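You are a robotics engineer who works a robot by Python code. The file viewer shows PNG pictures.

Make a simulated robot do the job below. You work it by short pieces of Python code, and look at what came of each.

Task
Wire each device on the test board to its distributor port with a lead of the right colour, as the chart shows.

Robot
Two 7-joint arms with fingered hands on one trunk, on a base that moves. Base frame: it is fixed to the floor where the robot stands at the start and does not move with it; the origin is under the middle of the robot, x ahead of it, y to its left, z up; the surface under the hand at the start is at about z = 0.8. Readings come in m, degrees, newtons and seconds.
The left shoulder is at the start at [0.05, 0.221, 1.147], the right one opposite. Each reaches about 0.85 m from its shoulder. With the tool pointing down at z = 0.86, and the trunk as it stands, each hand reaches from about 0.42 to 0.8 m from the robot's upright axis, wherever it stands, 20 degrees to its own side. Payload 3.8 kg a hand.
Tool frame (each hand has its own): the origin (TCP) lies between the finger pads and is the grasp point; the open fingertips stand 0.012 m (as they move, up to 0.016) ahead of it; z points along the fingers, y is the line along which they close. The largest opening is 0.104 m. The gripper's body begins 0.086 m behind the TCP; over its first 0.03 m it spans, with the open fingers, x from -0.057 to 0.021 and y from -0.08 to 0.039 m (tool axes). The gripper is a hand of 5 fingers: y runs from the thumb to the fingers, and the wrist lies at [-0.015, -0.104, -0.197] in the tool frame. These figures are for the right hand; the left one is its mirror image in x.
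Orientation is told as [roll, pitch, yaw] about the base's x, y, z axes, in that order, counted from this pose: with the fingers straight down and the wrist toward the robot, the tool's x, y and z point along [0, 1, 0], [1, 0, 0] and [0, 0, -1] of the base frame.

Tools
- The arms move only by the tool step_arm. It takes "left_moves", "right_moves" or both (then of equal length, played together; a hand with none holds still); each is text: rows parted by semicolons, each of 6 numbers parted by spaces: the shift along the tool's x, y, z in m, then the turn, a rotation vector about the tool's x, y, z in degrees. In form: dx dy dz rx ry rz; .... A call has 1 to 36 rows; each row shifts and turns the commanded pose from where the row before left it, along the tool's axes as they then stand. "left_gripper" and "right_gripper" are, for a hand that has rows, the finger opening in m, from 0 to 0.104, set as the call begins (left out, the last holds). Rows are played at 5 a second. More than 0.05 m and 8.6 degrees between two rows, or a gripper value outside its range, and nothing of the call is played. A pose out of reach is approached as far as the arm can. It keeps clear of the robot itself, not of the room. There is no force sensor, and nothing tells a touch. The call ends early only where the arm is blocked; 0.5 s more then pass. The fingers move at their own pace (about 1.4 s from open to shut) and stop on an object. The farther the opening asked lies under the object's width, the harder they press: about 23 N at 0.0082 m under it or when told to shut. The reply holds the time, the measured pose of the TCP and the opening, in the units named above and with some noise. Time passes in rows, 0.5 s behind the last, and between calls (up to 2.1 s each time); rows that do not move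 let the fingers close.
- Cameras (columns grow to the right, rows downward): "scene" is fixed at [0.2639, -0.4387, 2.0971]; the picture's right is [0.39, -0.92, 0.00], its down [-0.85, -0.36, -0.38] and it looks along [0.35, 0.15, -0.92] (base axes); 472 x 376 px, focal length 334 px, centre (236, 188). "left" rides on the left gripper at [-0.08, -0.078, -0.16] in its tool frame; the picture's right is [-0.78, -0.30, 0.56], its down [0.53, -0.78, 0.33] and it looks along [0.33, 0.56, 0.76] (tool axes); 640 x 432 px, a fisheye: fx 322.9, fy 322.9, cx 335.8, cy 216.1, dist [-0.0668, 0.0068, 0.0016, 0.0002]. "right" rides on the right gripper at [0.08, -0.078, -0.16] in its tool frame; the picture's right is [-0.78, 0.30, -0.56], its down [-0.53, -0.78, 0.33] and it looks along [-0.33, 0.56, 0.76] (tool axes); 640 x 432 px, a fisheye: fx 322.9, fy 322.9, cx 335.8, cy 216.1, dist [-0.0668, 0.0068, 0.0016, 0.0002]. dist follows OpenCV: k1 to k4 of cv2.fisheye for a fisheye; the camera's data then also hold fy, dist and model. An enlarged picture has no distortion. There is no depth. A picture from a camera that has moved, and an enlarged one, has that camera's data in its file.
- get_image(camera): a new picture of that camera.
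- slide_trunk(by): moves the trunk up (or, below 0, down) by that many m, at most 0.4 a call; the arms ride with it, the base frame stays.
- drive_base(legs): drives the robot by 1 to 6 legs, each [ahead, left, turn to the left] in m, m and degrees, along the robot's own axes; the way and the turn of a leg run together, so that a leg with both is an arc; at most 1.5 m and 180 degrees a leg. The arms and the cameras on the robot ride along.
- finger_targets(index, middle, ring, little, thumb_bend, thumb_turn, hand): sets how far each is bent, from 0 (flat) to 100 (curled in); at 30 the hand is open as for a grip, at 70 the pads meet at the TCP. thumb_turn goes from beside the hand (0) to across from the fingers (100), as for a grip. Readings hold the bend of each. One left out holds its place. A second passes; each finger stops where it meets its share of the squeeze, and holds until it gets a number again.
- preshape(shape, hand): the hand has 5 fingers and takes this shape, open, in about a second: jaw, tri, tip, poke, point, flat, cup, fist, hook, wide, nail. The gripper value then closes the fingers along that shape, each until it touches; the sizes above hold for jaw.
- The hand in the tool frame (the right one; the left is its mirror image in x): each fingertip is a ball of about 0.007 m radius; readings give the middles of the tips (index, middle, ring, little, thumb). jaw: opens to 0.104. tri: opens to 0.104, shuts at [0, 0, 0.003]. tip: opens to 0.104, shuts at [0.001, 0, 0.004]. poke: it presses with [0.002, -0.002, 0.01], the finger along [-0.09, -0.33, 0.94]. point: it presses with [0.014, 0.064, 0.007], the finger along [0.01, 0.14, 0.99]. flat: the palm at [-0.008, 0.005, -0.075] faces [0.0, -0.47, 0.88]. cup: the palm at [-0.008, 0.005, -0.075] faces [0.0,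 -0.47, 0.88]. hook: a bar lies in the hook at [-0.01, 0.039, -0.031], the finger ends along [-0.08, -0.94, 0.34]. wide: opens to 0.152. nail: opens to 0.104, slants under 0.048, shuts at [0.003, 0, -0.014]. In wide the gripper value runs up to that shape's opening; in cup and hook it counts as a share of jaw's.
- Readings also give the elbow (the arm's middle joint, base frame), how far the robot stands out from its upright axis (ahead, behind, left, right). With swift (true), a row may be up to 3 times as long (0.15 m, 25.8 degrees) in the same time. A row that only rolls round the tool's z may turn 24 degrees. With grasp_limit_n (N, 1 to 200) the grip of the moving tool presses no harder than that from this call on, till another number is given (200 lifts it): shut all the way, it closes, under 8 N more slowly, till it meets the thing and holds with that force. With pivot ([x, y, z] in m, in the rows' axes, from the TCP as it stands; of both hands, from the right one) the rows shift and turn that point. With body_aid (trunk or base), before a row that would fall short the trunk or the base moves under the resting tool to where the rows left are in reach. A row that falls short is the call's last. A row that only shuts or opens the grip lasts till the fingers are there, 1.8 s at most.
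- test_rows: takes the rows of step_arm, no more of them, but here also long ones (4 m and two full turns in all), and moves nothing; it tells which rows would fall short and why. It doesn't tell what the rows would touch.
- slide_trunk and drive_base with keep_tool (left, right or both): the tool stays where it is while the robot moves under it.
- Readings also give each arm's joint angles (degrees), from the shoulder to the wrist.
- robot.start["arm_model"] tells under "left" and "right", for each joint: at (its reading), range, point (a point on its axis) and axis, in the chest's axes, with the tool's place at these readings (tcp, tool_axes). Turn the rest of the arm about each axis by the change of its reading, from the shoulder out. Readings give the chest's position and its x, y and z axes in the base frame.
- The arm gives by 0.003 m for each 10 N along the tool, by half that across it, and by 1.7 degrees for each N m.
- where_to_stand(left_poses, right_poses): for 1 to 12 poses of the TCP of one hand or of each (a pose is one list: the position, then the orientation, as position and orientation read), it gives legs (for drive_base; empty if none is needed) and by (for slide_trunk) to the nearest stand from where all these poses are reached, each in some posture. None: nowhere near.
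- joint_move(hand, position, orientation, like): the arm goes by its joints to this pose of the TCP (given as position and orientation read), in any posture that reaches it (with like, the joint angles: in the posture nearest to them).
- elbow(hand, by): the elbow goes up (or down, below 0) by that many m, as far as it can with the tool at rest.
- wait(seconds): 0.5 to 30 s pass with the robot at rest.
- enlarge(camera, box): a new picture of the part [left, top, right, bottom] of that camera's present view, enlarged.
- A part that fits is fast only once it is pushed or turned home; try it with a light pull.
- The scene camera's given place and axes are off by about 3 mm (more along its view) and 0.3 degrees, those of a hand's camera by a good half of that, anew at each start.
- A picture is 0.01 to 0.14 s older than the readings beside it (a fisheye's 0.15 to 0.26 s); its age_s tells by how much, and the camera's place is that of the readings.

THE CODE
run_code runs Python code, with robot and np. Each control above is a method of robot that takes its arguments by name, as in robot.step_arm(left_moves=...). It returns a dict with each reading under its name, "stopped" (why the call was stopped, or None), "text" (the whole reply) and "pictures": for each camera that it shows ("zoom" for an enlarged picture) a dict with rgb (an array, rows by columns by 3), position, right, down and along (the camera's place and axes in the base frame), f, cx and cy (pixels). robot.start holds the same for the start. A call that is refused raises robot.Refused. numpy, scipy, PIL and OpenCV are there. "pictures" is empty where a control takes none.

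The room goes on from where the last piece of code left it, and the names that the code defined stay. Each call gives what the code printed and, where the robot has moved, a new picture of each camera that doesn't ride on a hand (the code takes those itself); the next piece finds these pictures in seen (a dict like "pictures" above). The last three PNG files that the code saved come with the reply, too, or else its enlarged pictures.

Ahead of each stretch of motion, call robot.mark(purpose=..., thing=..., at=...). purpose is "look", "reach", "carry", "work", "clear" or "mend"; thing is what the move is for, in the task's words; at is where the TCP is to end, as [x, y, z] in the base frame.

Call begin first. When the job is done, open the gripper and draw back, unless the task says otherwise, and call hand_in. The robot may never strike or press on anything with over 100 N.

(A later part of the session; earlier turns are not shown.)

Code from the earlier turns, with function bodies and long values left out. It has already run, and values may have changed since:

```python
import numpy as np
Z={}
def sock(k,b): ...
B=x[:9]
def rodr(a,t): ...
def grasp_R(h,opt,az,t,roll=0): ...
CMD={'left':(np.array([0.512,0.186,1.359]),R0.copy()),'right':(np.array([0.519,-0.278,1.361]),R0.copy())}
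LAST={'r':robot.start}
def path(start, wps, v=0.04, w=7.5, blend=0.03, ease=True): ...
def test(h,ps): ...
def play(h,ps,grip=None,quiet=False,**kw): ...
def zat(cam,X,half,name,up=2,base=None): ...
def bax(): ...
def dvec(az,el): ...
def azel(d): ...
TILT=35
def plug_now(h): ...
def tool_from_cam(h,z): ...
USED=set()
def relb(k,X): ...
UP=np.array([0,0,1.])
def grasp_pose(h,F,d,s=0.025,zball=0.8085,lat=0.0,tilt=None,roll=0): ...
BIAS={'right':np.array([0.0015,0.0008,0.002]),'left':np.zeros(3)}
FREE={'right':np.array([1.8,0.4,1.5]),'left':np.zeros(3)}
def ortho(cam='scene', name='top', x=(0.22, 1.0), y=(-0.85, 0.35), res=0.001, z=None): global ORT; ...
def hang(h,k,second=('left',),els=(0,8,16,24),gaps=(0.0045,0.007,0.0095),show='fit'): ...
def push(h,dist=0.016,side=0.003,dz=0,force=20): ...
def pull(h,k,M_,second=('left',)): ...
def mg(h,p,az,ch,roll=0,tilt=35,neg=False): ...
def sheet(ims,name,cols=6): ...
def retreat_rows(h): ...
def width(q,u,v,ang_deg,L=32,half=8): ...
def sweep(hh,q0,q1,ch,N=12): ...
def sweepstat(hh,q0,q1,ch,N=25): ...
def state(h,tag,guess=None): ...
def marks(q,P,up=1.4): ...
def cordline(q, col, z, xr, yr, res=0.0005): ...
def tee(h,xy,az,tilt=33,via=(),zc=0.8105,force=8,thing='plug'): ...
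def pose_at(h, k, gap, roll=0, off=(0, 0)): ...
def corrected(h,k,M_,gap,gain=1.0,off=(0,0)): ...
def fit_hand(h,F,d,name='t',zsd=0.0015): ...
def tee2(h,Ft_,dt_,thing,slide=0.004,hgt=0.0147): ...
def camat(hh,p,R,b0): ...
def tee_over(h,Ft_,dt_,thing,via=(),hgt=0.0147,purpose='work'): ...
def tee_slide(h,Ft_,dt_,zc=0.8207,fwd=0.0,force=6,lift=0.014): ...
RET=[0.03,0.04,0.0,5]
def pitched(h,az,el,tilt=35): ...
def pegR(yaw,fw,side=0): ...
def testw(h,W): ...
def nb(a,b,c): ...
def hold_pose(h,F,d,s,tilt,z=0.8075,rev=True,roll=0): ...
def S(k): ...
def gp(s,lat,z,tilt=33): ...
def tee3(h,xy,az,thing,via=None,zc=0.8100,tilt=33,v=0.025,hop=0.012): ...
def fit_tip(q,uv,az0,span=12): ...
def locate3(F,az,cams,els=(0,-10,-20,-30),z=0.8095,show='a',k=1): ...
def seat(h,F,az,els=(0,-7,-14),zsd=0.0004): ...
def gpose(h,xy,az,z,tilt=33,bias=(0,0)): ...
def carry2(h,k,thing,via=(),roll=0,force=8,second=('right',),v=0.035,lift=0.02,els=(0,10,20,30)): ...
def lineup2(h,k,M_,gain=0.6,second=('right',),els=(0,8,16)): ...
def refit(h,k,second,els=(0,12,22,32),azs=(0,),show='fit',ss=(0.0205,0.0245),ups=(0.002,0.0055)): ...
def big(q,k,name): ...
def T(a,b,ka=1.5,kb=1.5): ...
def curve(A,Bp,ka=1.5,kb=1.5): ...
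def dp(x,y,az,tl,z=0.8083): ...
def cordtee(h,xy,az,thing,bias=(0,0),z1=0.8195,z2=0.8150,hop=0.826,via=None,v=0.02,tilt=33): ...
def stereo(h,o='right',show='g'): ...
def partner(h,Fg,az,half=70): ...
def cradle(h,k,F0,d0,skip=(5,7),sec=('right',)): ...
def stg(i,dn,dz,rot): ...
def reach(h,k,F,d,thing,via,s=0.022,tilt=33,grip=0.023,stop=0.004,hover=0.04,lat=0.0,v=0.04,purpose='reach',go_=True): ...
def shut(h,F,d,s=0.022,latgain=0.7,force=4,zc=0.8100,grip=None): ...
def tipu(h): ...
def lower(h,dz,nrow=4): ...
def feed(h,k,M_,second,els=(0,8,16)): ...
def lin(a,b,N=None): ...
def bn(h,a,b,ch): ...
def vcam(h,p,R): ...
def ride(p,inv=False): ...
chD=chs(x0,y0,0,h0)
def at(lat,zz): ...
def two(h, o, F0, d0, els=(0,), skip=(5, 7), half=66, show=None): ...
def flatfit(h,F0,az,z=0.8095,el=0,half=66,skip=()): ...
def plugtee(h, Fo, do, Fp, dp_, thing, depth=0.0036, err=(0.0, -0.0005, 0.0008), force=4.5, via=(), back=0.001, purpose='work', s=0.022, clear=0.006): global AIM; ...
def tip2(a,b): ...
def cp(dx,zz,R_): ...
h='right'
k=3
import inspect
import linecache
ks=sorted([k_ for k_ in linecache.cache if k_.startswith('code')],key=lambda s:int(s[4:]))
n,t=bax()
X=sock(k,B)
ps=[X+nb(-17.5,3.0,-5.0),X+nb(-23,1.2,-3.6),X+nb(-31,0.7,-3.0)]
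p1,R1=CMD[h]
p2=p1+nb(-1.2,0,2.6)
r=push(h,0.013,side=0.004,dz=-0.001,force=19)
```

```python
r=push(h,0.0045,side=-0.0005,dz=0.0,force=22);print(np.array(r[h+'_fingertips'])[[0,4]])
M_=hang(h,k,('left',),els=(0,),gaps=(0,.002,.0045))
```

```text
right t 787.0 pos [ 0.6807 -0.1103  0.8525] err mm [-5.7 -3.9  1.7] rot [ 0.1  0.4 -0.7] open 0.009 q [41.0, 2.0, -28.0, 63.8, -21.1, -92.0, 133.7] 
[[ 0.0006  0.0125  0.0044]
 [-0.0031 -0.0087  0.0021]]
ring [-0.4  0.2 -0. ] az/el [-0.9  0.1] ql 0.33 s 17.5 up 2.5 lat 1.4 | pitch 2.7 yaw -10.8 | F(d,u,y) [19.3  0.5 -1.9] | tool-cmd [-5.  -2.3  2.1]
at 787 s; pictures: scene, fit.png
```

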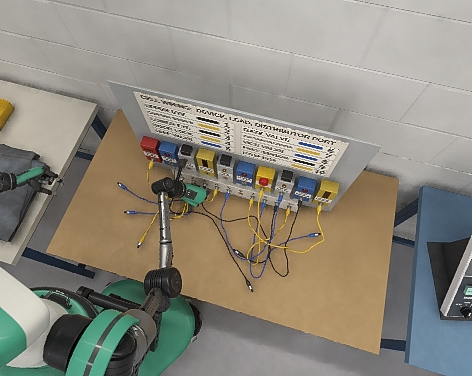

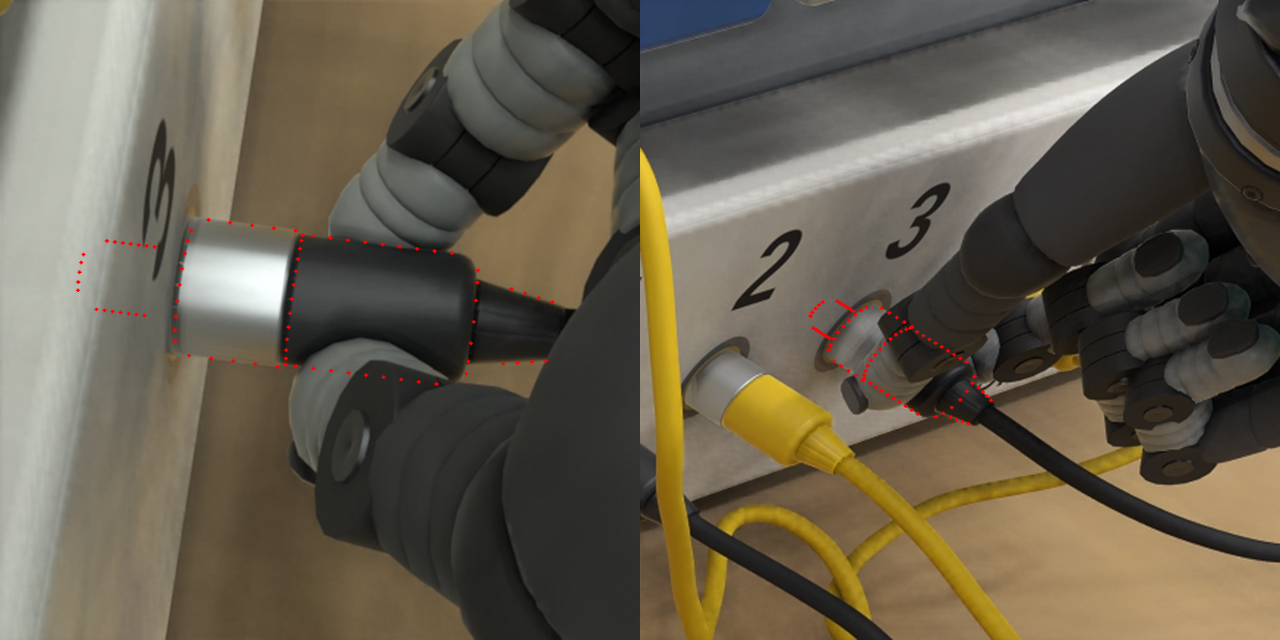

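```python
M_=pull(h,k,M_,('left',))
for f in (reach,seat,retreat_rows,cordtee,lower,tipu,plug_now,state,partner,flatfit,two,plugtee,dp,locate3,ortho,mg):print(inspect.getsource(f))
```

```text
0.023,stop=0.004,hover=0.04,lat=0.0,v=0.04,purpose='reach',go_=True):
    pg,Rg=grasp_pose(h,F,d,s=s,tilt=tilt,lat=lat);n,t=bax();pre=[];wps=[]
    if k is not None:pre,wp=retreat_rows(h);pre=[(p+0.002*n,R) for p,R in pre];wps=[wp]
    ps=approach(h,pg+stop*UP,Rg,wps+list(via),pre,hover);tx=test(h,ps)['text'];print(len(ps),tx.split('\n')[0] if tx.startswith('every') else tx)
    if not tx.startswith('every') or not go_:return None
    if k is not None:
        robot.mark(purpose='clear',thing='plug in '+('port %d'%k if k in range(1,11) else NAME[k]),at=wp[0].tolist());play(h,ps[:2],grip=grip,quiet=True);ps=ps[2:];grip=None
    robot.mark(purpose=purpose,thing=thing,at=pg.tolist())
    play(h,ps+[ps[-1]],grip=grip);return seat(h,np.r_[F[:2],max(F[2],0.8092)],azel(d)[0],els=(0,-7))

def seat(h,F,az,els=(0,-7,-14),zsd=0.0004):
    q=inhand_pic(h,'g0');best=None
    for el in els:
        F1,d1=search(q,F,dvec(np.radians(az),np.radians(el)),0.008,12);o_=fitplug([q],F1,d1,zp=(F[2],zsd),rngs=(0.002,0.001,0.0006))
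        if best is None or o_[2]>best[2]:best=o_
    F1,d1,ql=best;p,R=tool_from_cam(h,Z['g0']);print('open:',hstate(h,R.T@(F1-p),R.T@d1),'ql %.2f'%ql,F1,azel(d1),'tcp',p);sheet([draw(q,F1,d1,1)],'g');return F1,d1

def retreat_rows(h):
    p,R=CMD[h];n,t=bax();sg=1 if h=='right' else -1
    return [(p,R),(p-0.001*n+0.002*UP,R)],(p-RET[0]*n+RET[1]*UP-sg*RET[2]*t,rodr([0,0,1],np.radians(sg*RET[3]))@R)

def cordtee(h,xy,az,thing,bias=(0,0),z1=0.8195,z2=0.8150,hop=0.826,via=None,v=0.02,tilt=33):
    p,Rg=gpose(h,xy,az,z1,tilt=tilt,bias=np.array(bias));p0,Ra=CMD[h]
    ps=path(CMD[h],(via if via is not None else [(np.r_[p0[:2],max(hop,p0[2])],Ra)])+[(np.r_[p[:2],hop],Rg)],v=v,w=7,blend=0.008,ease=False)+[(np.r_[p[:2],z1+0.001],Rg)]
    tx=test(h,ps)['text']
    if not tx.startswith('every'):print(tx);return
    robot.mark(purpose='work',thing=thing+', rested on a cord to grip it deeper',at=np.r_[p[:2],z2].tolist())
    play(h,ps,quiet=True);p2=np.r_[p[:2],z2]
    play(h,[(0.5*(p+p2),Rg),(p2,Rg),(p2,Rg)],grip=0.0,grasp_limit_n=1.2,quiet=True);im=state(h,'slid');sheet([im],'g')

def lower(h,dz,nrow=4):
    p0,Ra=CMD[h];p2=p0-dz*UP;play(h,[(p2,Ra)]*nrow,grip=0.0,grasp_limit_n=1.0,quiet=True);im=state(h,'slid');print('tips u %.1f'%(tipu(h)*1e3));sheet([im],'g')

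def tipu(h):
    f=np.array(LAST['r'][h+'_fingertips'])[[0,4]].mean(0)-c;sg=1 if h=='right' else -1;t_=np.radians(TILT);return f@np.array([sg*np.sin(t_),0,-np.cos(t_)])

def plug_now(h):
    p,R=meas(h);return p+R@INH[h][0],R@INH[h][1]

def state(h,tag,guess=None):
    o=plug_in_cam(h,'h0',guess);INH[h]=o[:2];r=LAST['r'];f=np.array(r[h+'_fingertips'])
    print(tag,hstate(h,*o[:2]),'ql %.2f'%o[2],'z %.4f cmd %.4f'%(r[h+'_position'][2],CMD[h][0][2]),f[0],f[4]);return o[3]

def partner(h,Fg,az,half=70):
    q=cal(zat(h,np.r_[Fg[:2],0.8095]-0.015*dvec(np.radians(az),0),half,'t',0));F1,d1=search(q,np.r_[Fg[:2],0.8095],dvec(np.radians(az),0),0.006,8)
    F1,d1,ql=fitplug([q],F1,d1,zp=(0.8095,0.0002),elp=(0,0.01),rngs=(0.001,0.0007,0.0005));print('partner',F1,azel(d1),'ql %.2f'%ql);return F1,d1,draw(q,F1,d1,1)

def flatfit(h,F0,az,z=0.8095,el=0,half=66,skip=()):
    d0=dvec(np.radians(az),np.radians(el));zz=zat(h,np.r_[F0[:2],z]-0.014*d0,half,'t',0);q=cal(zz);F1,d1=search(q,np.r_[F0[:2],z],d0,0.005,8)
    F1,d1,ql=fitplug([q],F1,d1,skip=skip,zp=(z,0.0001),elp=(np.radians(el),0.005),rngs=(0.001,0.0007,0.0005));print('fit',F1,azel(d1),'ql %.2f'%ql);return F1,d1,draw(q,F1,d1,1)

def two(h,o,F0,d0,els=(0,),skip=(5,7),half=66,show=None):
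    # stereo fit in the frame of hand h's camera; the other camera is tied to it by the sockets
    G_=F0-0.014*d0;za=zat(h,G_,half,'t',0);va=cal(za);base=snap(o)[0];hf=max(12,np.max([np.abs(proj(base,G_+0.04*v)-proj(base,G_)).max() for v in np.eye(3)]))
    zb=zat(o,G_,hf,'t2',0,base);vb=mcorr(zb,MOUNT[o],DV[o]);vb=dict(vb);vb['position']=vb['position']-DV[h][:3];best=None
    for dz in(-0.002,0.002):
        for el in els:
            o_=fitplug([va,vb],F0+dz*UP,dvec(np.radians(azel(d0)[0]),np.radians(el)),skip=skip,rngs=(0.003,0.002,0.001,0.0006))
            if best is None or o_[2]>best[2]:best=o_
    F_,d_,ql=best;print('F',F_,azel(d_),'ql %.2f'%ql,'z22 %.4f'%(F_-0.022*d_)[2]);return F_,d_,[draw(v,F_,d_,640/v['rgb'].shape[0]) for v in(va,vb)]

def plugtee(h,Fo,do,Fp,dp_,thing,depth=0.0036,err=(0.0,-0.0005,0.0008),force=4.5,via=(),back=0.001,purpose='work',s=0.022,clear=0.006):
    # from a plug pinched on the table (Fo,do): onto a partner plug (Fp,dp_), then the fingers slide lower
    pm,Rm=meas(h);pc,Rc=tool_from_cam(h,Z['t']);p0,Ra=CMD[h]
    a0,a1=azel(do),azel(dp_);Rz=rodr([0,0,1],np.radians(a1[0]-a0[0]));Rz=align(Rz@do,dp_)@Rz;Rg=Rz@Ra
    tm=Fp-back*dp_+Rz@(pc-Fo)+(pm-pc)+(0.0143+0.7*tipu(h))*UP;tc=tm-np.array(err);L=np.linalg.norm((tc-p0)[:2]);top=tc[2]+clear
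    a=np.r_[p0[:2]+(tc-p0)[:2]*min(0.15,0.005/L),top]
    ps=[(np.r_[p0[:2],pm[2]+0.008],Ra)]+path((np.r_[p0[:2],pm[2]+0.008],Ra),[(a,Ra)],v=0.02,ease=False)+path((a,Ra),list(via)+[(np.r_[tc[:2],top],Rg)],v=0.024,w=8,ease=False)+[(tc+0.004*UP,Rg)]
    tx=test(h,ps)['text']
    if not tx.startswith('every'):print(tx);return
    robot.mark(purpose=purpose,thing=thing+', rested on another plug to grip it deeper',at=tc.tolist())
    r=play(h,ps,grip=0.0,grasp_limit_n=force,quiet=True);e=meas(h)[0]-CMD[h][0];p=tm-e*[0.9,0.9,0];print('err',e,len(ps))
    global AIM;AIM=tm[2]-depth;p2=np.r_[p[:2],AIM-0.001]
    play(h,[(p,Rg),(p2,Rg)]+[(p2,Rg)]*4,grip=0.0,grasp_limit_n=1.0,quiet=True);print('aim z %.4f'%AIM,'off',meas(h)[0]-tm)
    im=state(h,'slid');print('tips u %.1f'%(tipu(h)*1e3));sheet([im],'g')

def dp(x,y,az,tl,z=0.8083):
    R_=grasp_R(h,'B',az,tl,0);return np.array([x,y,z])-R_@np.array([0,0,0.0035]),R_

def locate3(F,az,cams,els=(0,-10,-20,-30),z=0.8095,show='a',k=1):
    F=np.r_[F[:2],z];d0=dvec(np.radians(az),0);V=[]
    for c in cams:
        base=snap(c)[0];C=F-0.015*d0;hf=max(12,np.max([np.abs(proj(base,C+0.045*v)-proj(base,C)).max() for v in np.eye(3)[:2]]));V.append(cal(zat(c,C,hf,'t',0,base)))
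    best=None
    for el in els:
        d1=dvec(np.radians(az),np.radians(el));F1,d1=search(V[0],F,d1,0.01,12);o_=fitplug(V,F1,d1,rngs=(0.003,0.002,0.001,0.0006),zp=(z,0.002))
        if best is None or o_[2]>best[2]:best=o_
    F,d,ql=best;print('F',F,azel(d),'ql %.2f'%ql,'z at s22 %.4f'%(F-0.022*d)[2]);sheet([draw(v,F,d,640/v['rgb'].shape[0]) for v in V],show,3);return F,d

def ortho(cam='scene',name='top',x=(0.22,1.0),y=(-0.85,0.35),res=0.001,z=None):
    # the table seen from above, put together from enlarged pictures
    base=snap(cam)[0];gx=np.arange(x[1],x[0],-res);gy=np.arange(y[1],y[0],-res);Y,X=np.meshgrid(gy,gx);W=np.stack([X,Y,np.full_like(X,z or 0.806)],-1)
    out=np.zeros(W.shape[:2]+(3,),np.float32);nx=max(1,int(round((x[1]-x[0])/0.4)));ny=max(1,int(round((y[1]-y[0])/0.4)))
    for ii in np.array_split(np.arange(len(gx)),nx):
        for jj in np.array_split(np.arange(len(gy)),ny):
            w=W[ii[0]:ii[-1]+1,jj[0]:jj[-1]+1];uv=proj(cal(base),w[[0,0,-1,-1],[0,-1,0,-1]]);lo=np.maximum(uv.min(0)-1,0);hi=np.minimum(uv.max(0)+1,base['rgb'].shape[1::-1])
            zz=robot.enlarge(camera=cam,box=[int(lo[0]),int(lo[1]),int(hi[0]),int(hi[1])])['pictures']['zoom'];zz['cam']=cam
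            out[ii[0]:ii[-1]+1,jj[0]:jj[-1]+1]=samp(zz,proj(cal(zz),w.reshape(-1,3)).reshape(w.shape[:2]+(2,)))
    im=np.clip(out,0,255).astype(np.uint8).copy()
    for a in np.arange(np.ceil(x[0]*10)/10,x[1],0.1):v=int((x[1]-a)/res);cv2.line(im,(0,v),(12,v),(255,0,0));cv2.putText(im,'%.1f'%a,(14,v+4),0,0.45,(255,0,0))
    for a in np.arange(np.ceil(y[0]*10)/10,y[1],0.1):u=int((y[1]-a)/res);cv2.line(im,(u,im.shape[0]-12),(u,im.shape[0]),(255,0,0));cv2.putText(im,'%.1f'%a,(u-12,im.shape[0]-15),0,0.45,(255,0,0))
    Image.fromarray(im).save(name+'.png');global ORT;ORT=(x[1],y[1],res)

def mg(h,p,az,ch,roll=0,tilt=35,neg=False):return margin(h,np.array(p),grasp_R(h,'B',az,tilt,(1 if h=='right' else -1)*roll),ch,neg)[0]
at 788 s; pictures: scene, a.png
```

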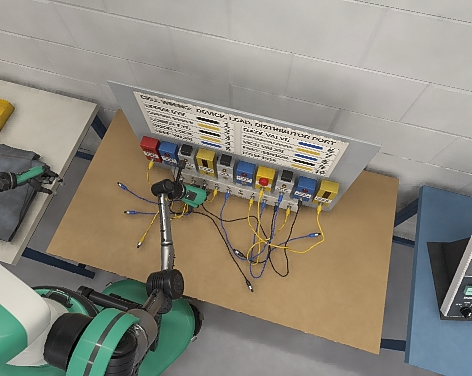

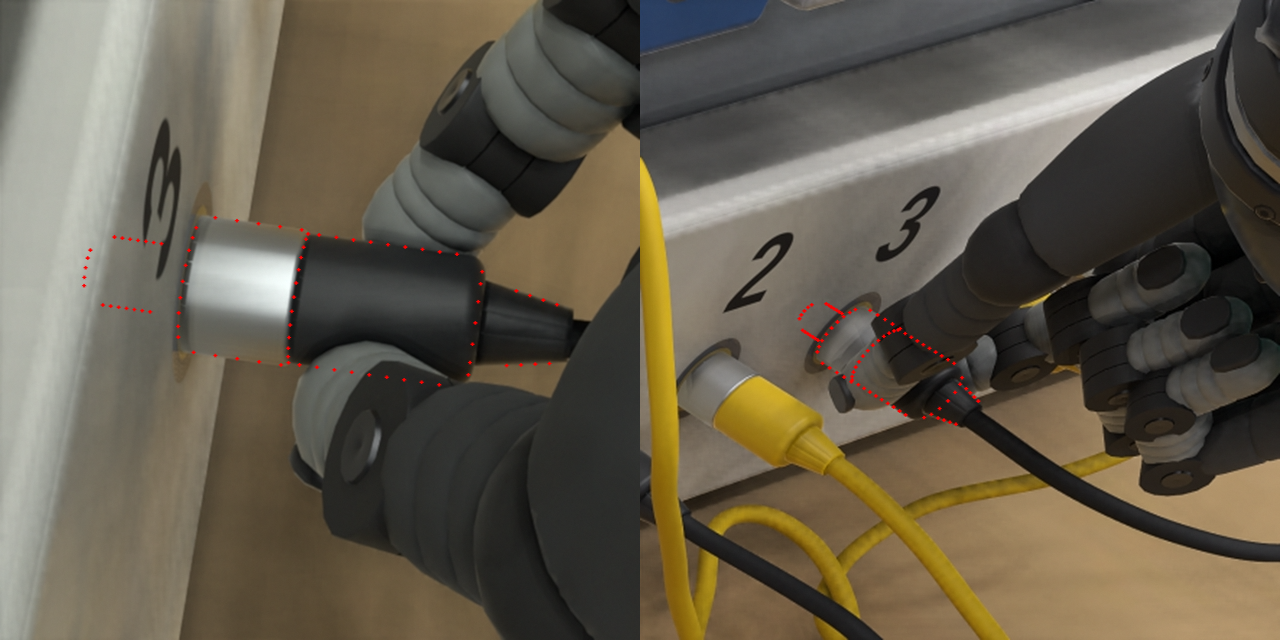

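```python
print(relb(k,M_[0]),USED,RET,TILT,BIAS,FREE)
ortho('scene','top',x=(0.25,0.85),y=(-0.75,0.35))
ortho('left','top2',x=(0.3,0.75),y=(-0.15,0.3),res=0.0005)
```

```text
[ 0.3162  0.022  -0.1585] {1, 2, 3, 4, 5, 7, 8, 9, 10, 'STOP', 'GRIP', 'PART', 'RECV', 'DOOR'} [0.03, 0.04, 0.0, 5] 35 {'right': array([0.003, 0.002, 0.001]), 'left': array([0.0005, 0.001 , 0.    ])} {'right': array([ 2.3468, -0.4711,  3.1838]), 'left': array([2.0288, 1.3543, 1.3306])}
(h, k, F, d, thing, via, s=0.022, tilt=33, grip=0.023, stop=0.004, hover=0.04, lat=0.0, v=0.04, purpose='reach', go_=True)
at 788 s; pictures: top.png, top2.png
```

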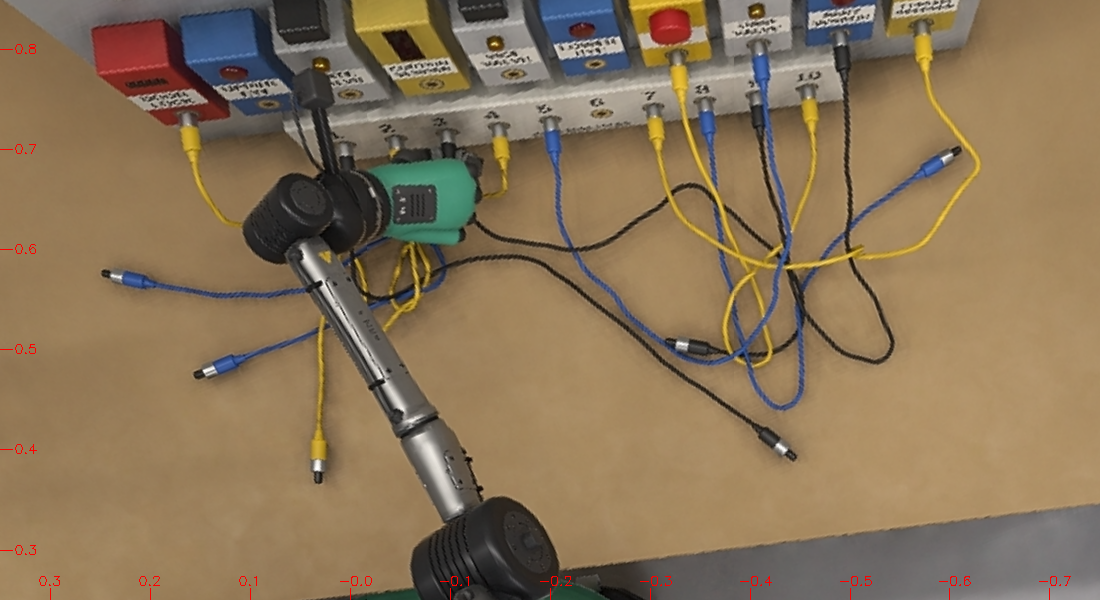

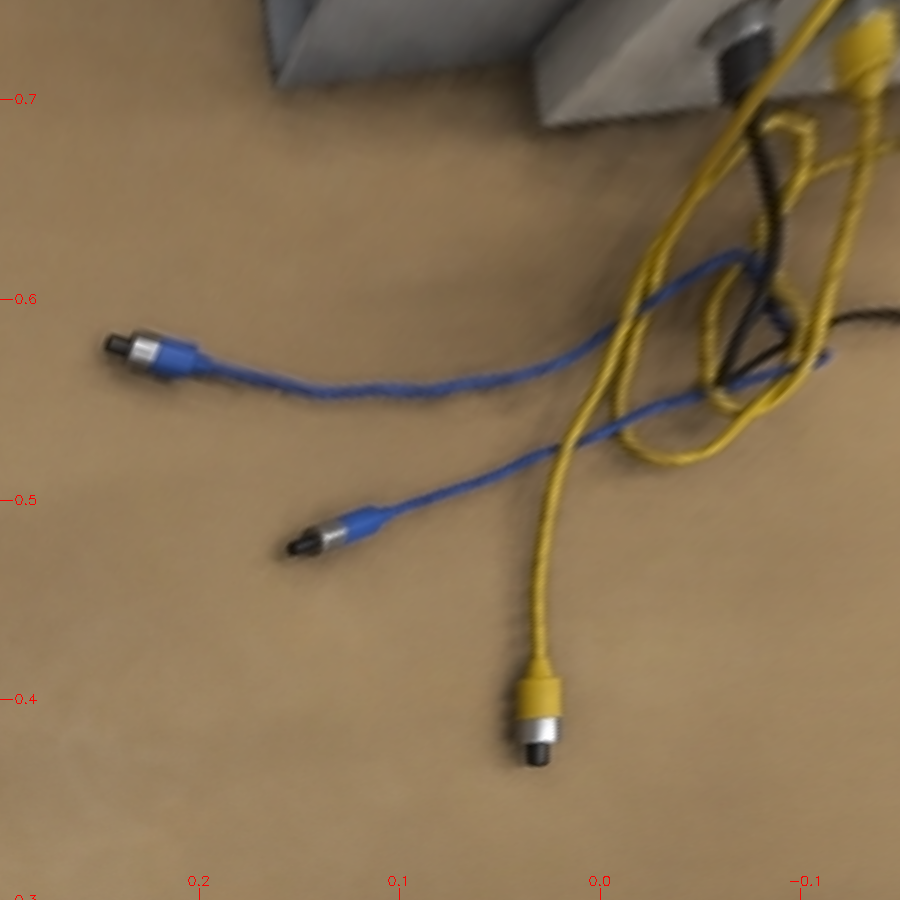

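```python
F,d=locate3(np.array([0.377,0.031,0.8095]),178,('left','scene'),els=(0,),show='a')
Fp,dp_=locate3(np.array([0.48,0.147,0.8095]),108,('left','scene'),els=(0,),show='b')
via=[(np.array([0.53,-0.09,0.915]),grasp_R(h,'B',55,33,0)),(np.array([0.45,-0.02,0.895]),grasp_R(h,'B',125,33,0))]
reach(h,3,F,d,'free plug of the yellow lead from port 2',via,go_=False)
print([round(mg(h,(0.40,0.03,0.81),a,chD,tilt=33)) for a in(160,178,190)],[round(mg(h,(0.487,0.126,0.82),a,chD,tilt=33)) for a in(75,108,141)])
```

```text
F [0.3783 0.0366 0.8107] [177.6   1.9] ql 0.56 z at s22 0.8100
F [0.4791 0.1452 0.8069] [110.    3.6] ql 0.45 z at s22 0.8055
32 every row is in reach
[53, 51, 48] [42, 47, 50]
at 788 s; pictures: scene, a.png, b.png
```

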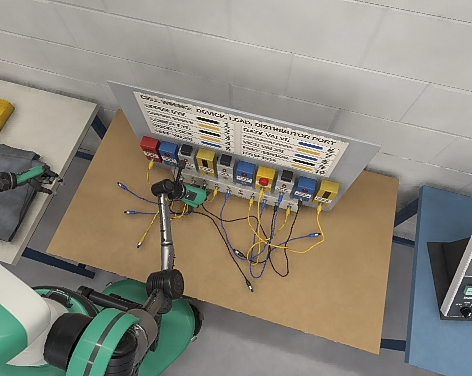

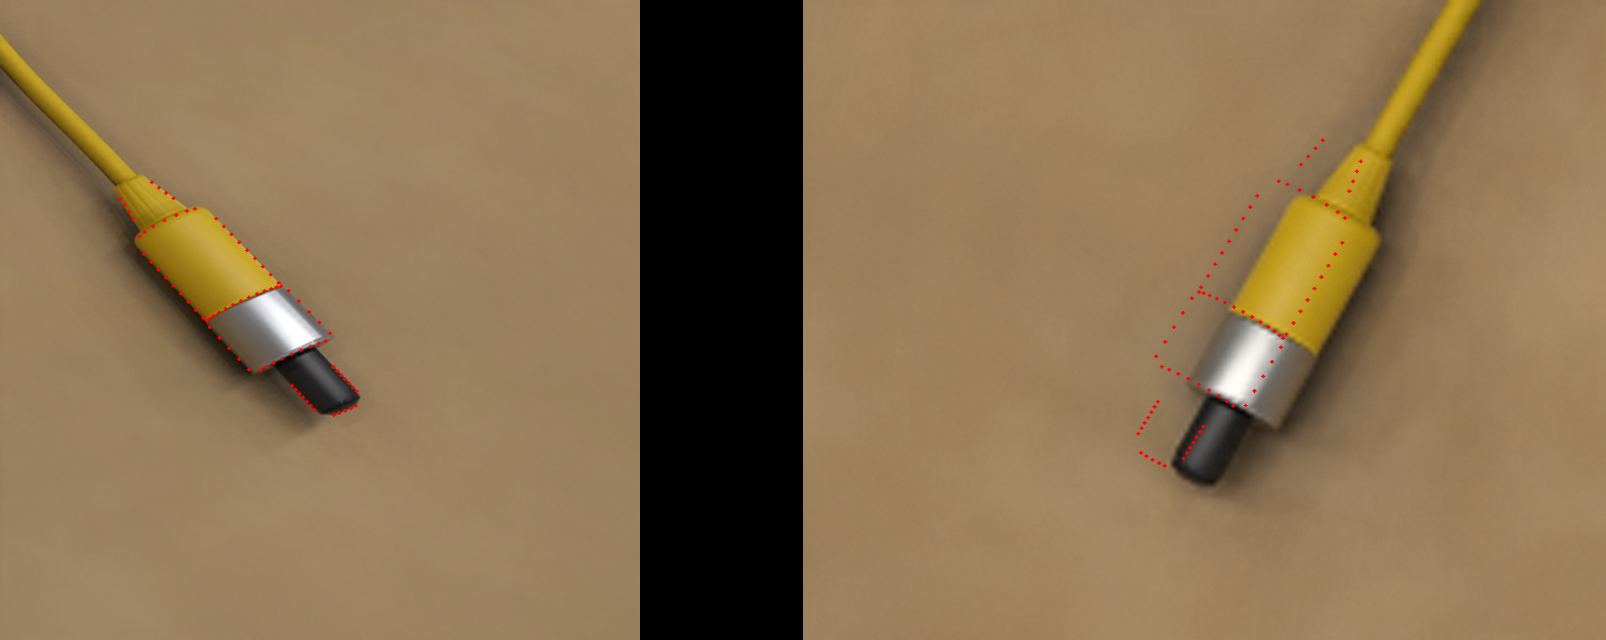

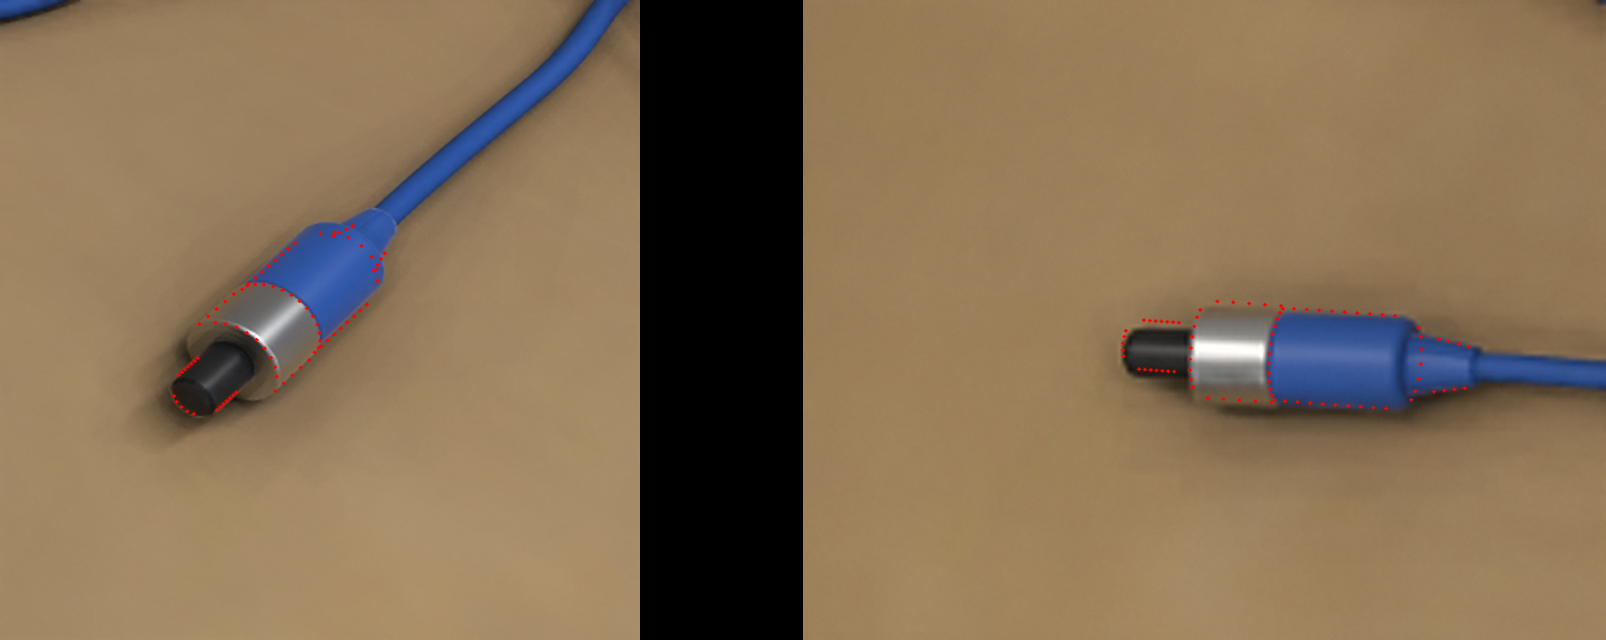

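```python
F=np.array([0.378,0.0325,0.8095]);d=dvec(np.radians(177.6),0)
F,d=reach(h,3,F,d,'free plug of the yellow lead from port 2',via,grip=0.025,stop=0.008)
```

```text
32 every row is in reach
right t 795.5 pos [0.4031 0.0294 0.8202] err mm [ 1.2 -2.1  0.8] rot [ 0.1  0.2 -0.1] open 0.0246 q [42.0, 28.4, -57.4, 79.7, 95.0, -76.8, -38.8] 
open: s 19.8 up -7.0 lat -0.8 | pitch 0.8 yaw -1.0 | F(d,u,y) [21.9 -9.6 -1.2] ql 0.86 [0.3795 0.0303 0.8102] [178.4  -0.9] tcp [0.4011 0.0305 0.8205]
at 796 s; pictures: scene, g.png
```

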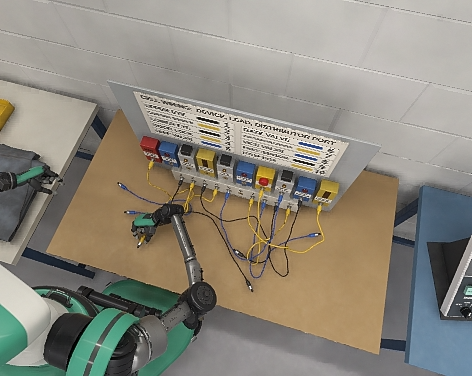

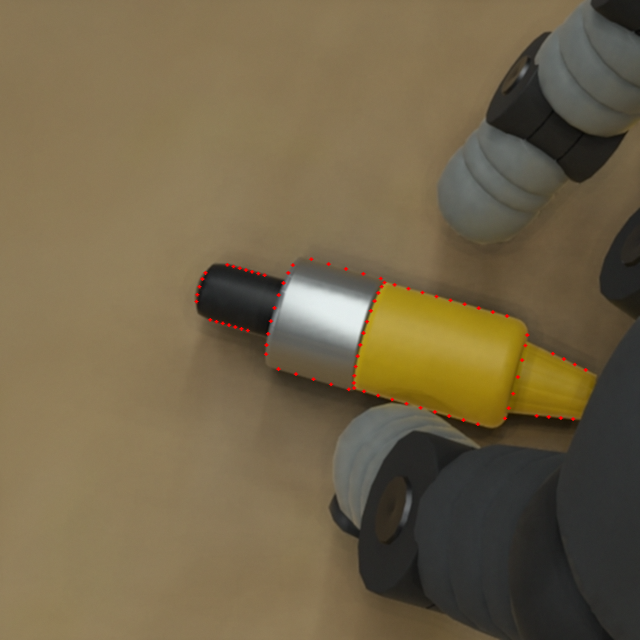

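```python
im0=shut(h,F,d,s=0.022)
Fp,dp_,im2=flatfit(h,np.array([0.479,0.146,0.8095]),109)
Fo,do,im1=flatfit(h,plug_now(h)[0],azel(plug_now(h)[1])[0],skip=(5,7))
sheet([im0,im1,im2],'g',3)
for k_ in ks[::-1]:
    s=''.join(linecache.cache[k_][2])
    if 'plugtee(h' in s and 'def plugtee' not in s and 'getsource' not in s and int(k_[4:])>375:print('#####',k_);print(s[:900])
```

```text
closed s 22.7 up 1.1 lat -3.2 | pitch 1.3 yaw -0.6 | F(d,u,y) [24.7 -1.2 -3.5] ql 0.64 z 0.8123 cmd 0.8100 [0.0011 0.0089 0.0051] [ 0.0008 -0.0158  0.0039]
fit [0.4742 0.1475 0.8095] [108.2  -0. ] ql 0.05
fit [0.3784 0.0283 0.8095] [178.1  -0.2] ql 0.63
at 797 s; pictures: scene, g.png
```

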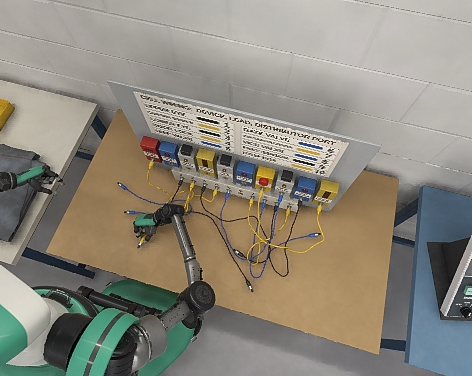

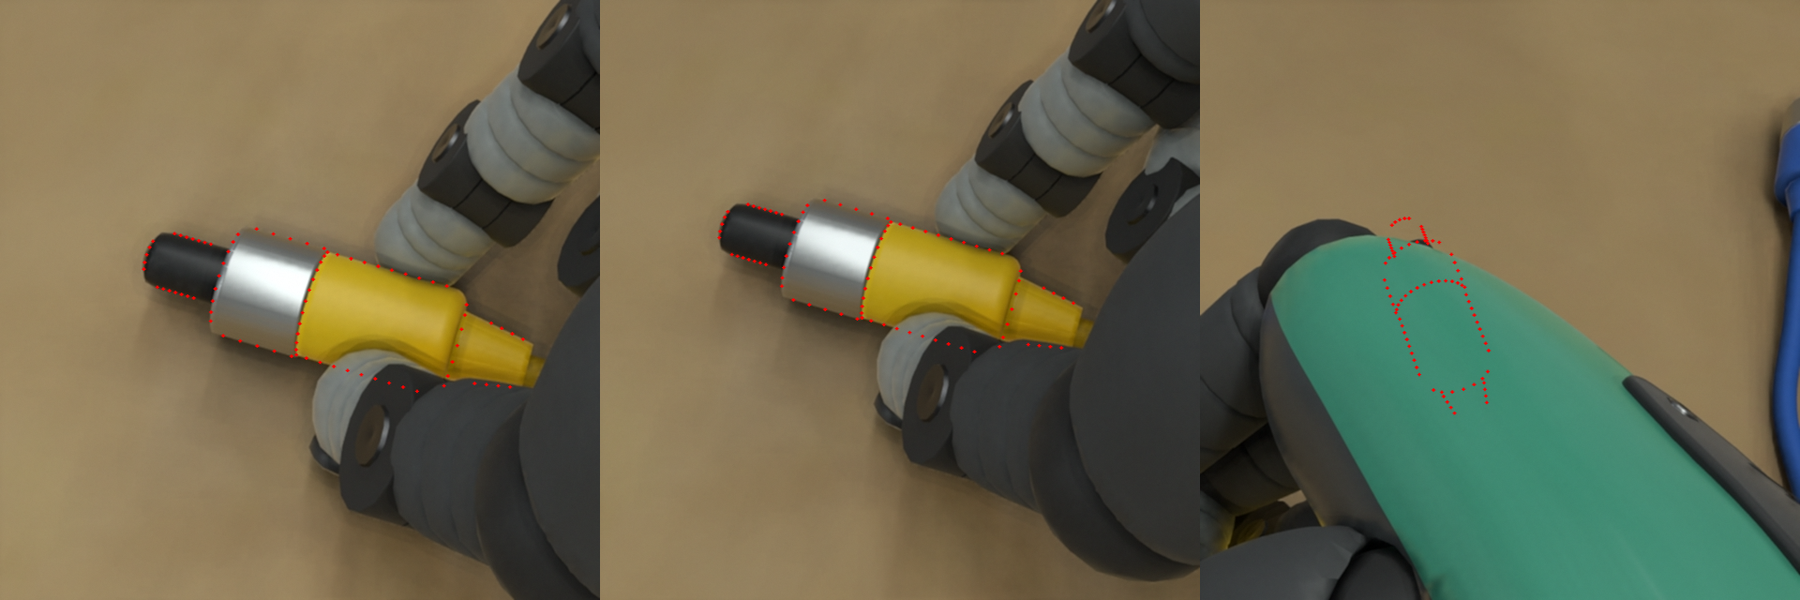

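```python
ks=sorted([k_ for k_ in linecache.cache if k_.startswith('code')],key=lambda s:int(s[4:]))
p0,Ra=CMD[h];Rz=rodr([0,0,1],np.radians(140-178.1));pc,Rc=tool_from_cam(h,Z['t']);Go=Fo-0.022*do
p1=np.r_[(p0+(np.array([0.468,0.108,0])+Rz@(pc-Go)-pc))[:2],0.8325];R1=Rz@Ra
ps=[(p0+0.004*UP,Ra)]+path((p0+0.004*UP,Ra),[(p0+np.array([0.003,0.012,0.018]),Ra),(p1,R1)],v=0.02,w=7,blend=0.008)
tx=test(h,ps)['text'];print(len(ps),tx.split('\n')[0])
robot.mark(purpose='carry',thing='free plug of the yellow lead, to a rest on the blue plug',at=[0.487,0.125,0.824])
play(h,ps+[ps[-1]],grip=0.0,grasp_limit_n=4.5)
im0=state(h,'lifted');Fp,dp_,im2=flatfit(h,np.array([0.480,0.146,0.8095]),109,skip=(5,7));sheet([im0,im2],'g',2)
```

```text
9 every row is in reach
right t 799.9 pos [0.4745 0.1081 0.8345] err mm [ 1.2 -1.5  2. ] rot [ 0.1 -0.1 -0. ] open 0.0 q [39.4, 25.7, -55.2, 85.0, 76.3, -51.9, -0.4] 
lifted s 16.8 up 3.8 lat -2.8 | pitch 1.3 yaw -3.2 | F(d,u,y) [18.6  1.3 -3.7] ql 0.15 z 0.8345 cmd 0.8325 [0.0021 0.0035 0.0037] [ 0.0006 -0.0063  0.003 ]
fit [0.4781 0.1428 0.8095] [111.4  -0.2] ql 0.48
at 800 s; pictures: scene, g.png
```

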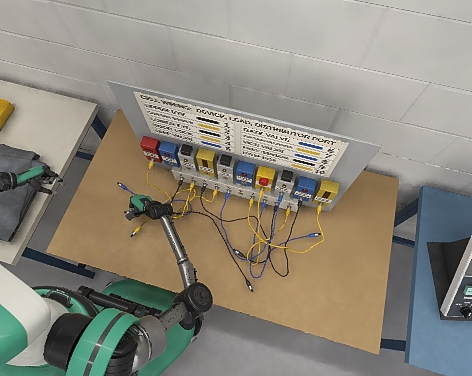

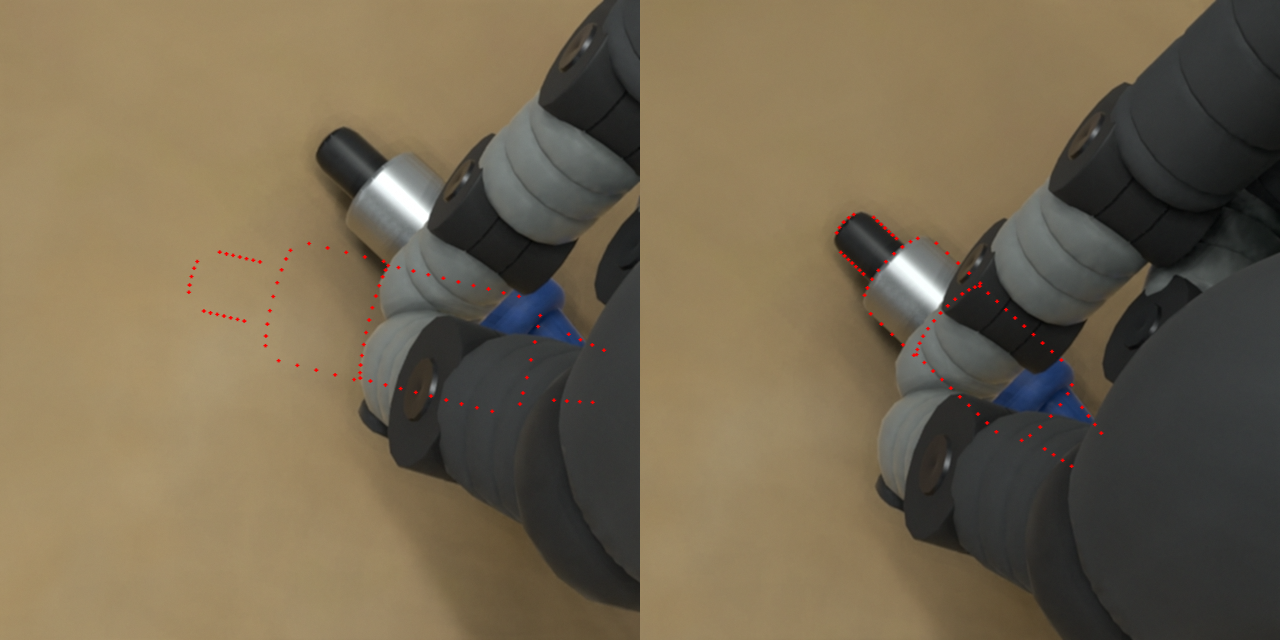

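```python
ortho('scene','top',x=(0.28,0.68),y=(-0.15,0.3),res=0.0005)
big(zat('left',(0.43,0.05,0.81),70,'t3',0),1.5,'b');big(zat('right',(0.41,0.04,0.81),130,'t3',0),1.5,'a')
```

```text
at 800 s; pictures: top.png, b.png, a.png
```

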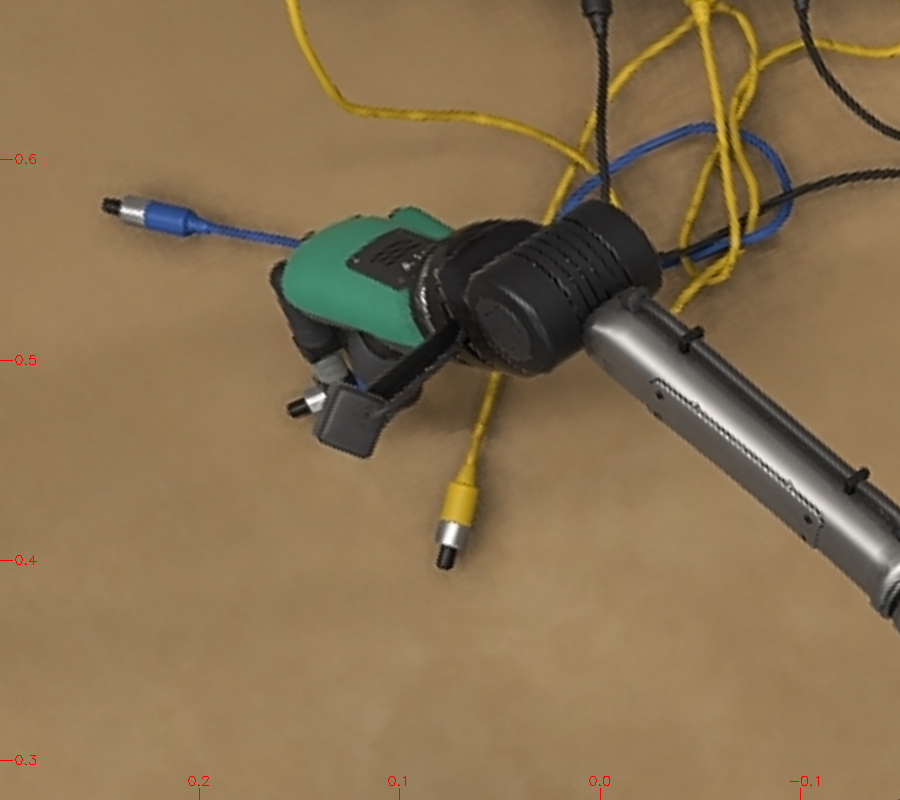

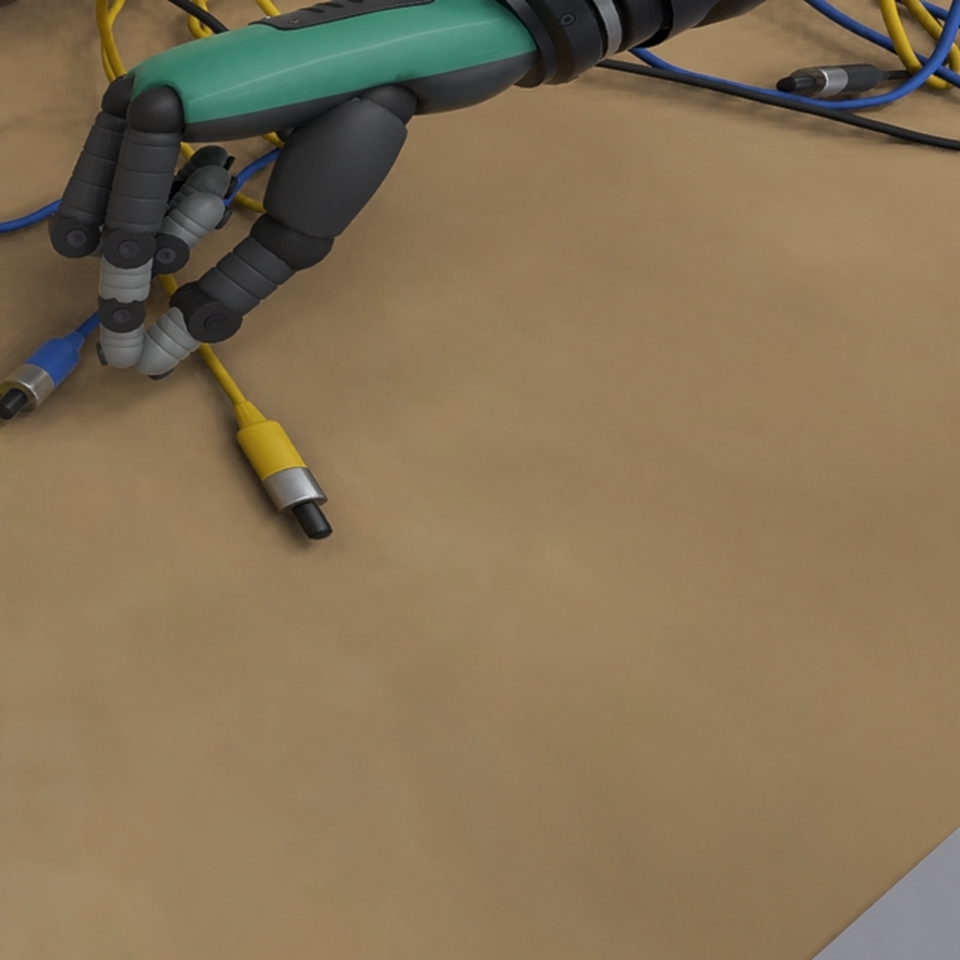

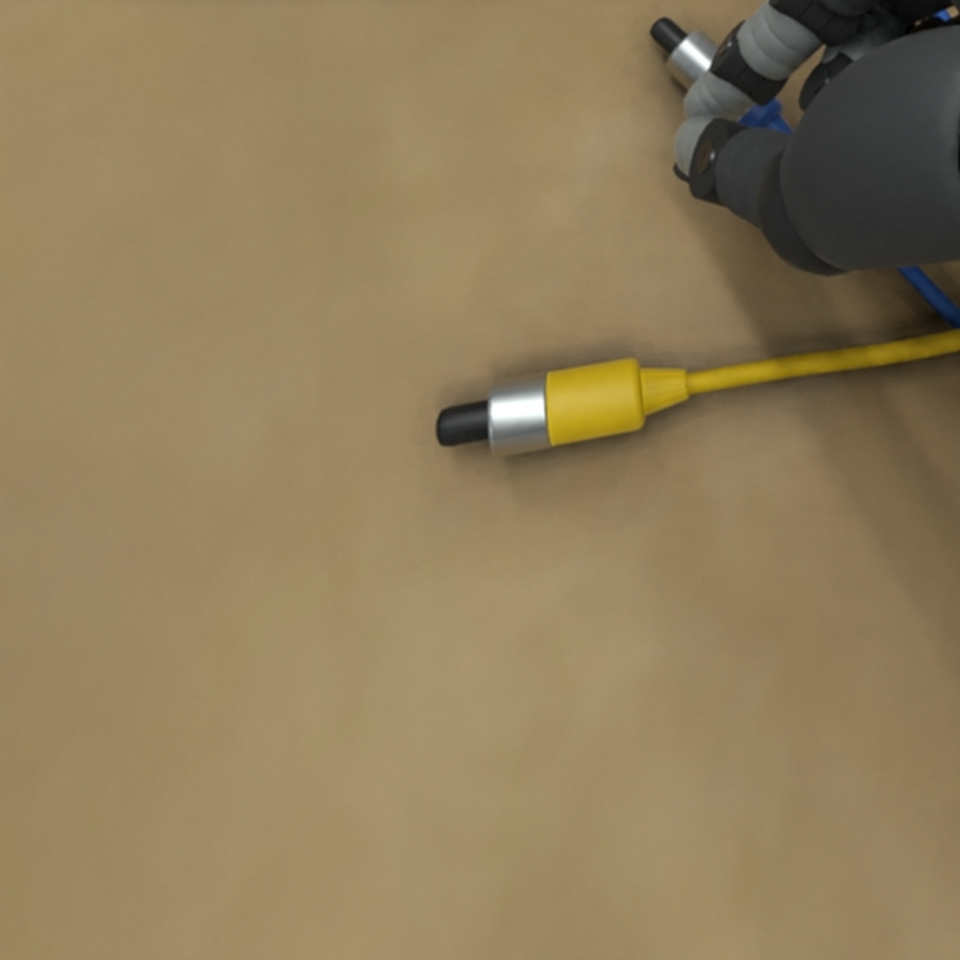

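```python
F,d,im=flatfit(h,np.array([0.408,0.075,0.8095]),168,half=90)
Fp0,dp0=Fp.copy(),dp_.copy()
pg,Rg=grasp_pose(h,F+np.array([0.0008,0.001,0]),d,s=0.022,tilt=31)
ps=path(CMD[h],[(pg+0.022*UP,Rg)],v=0.03,w=7,ease=False)+[(pg+0.012*UP,Rg),(pg+0.006*UP,Rg)]
print(len(ps),test(h,ps)['text'].split('\n')[0])
robot.mark(purpose='mend',thing='free plug of the yellow lead, slipped from the pinch',at=pg.tolist())
play(h,ps+[ps[-1]],grip=0.022);F,d=seat(h,F,azel(d)[0],els=(0,))
```

```text
fit [0.4074 0.0746 0.8095] [166.   -0.3] ql 0.92
6 every row is in reach
right t 801.6 pos [0.4322 0.0672 0.8194] err mm [ 0.9 -2.6  1.9] rot [ 0.1 -0.1 -0. ] open 0.0227 q [42.2, 25.7, -57.2, 79.2, 89.8, -67.4, -29.5] 
open: s 21.2 up -4.9 lat -1.4 | pitch 2.8 yaw 0.7 | F(d,u,y) [23.5 -6.7 -1.1] ql 0.79 [0.4071 0.0733 0.8105] [165.2  -1.5] tcp [0.4295 0.0688 0.819 ]
at 802 s; pictures: scene, g.png
```

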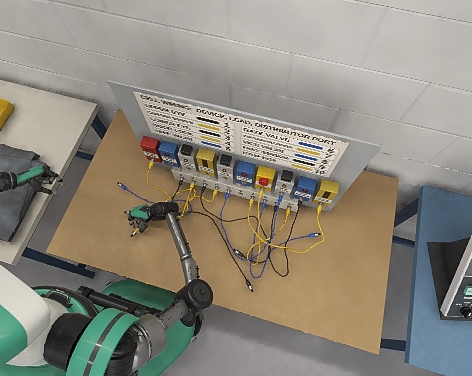

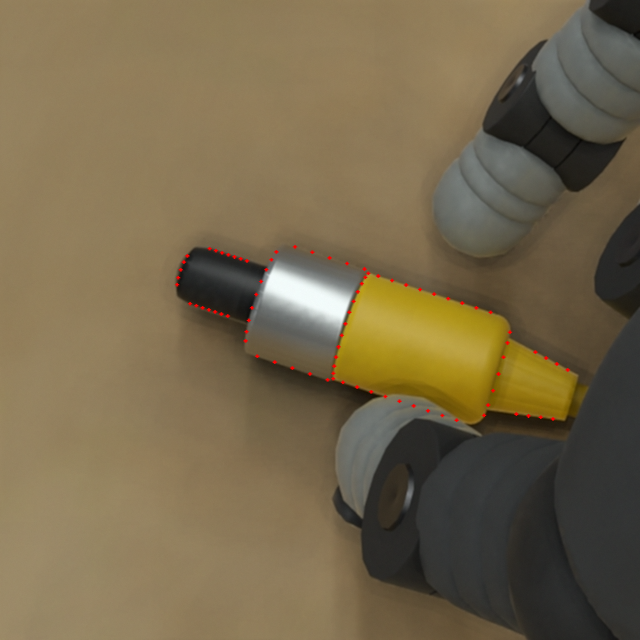

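```python
im0=shut(h,F,d,s=0.021,zc=0.8106,force=1.5)
p0,Ra=CMD[h];p1=np.r_[p0[:2],0.8070]
play(h,[(p1,Ra)]*2,quiet=True);play(h,[(p1,Ra)]*2,grip=0.0,grasp_limit_n=4.5,quiet=True);im1=state(h,'pressed');print(tipu(h)*1e3,LAST['r']['right_opening'])
sheet([im0,im1],'g',2);big(zat('left',(0.43,0.07,0.815),22,'t3',0),1.5,'b')
```

```text
closed s 21.9 up 1.7 lat -0.3 | pitch 3.4 yaw 0.2 | F(d,u,y) [23.8  0.1 -0.3] ql 0.56 z 0.8121 cmd 0.8106 [-0.0002  0.0132  0.0039] [ 0.0007 -0.013   0.0031]
pressed s 22.0 up 2.5 lat -0.8 | pitch 3.4 yaw 1.6 | F(d,u,y) [23.8  1.  -0.1] ql 0.56 z 0.8125 cmd 0.8070 [0.0011 0.0122 0.0029] [ 0.002  -0.0138  0.0031]
1.2986194984886172 0.0131
at 805 s; pictures: scene, g.png, b.png
```

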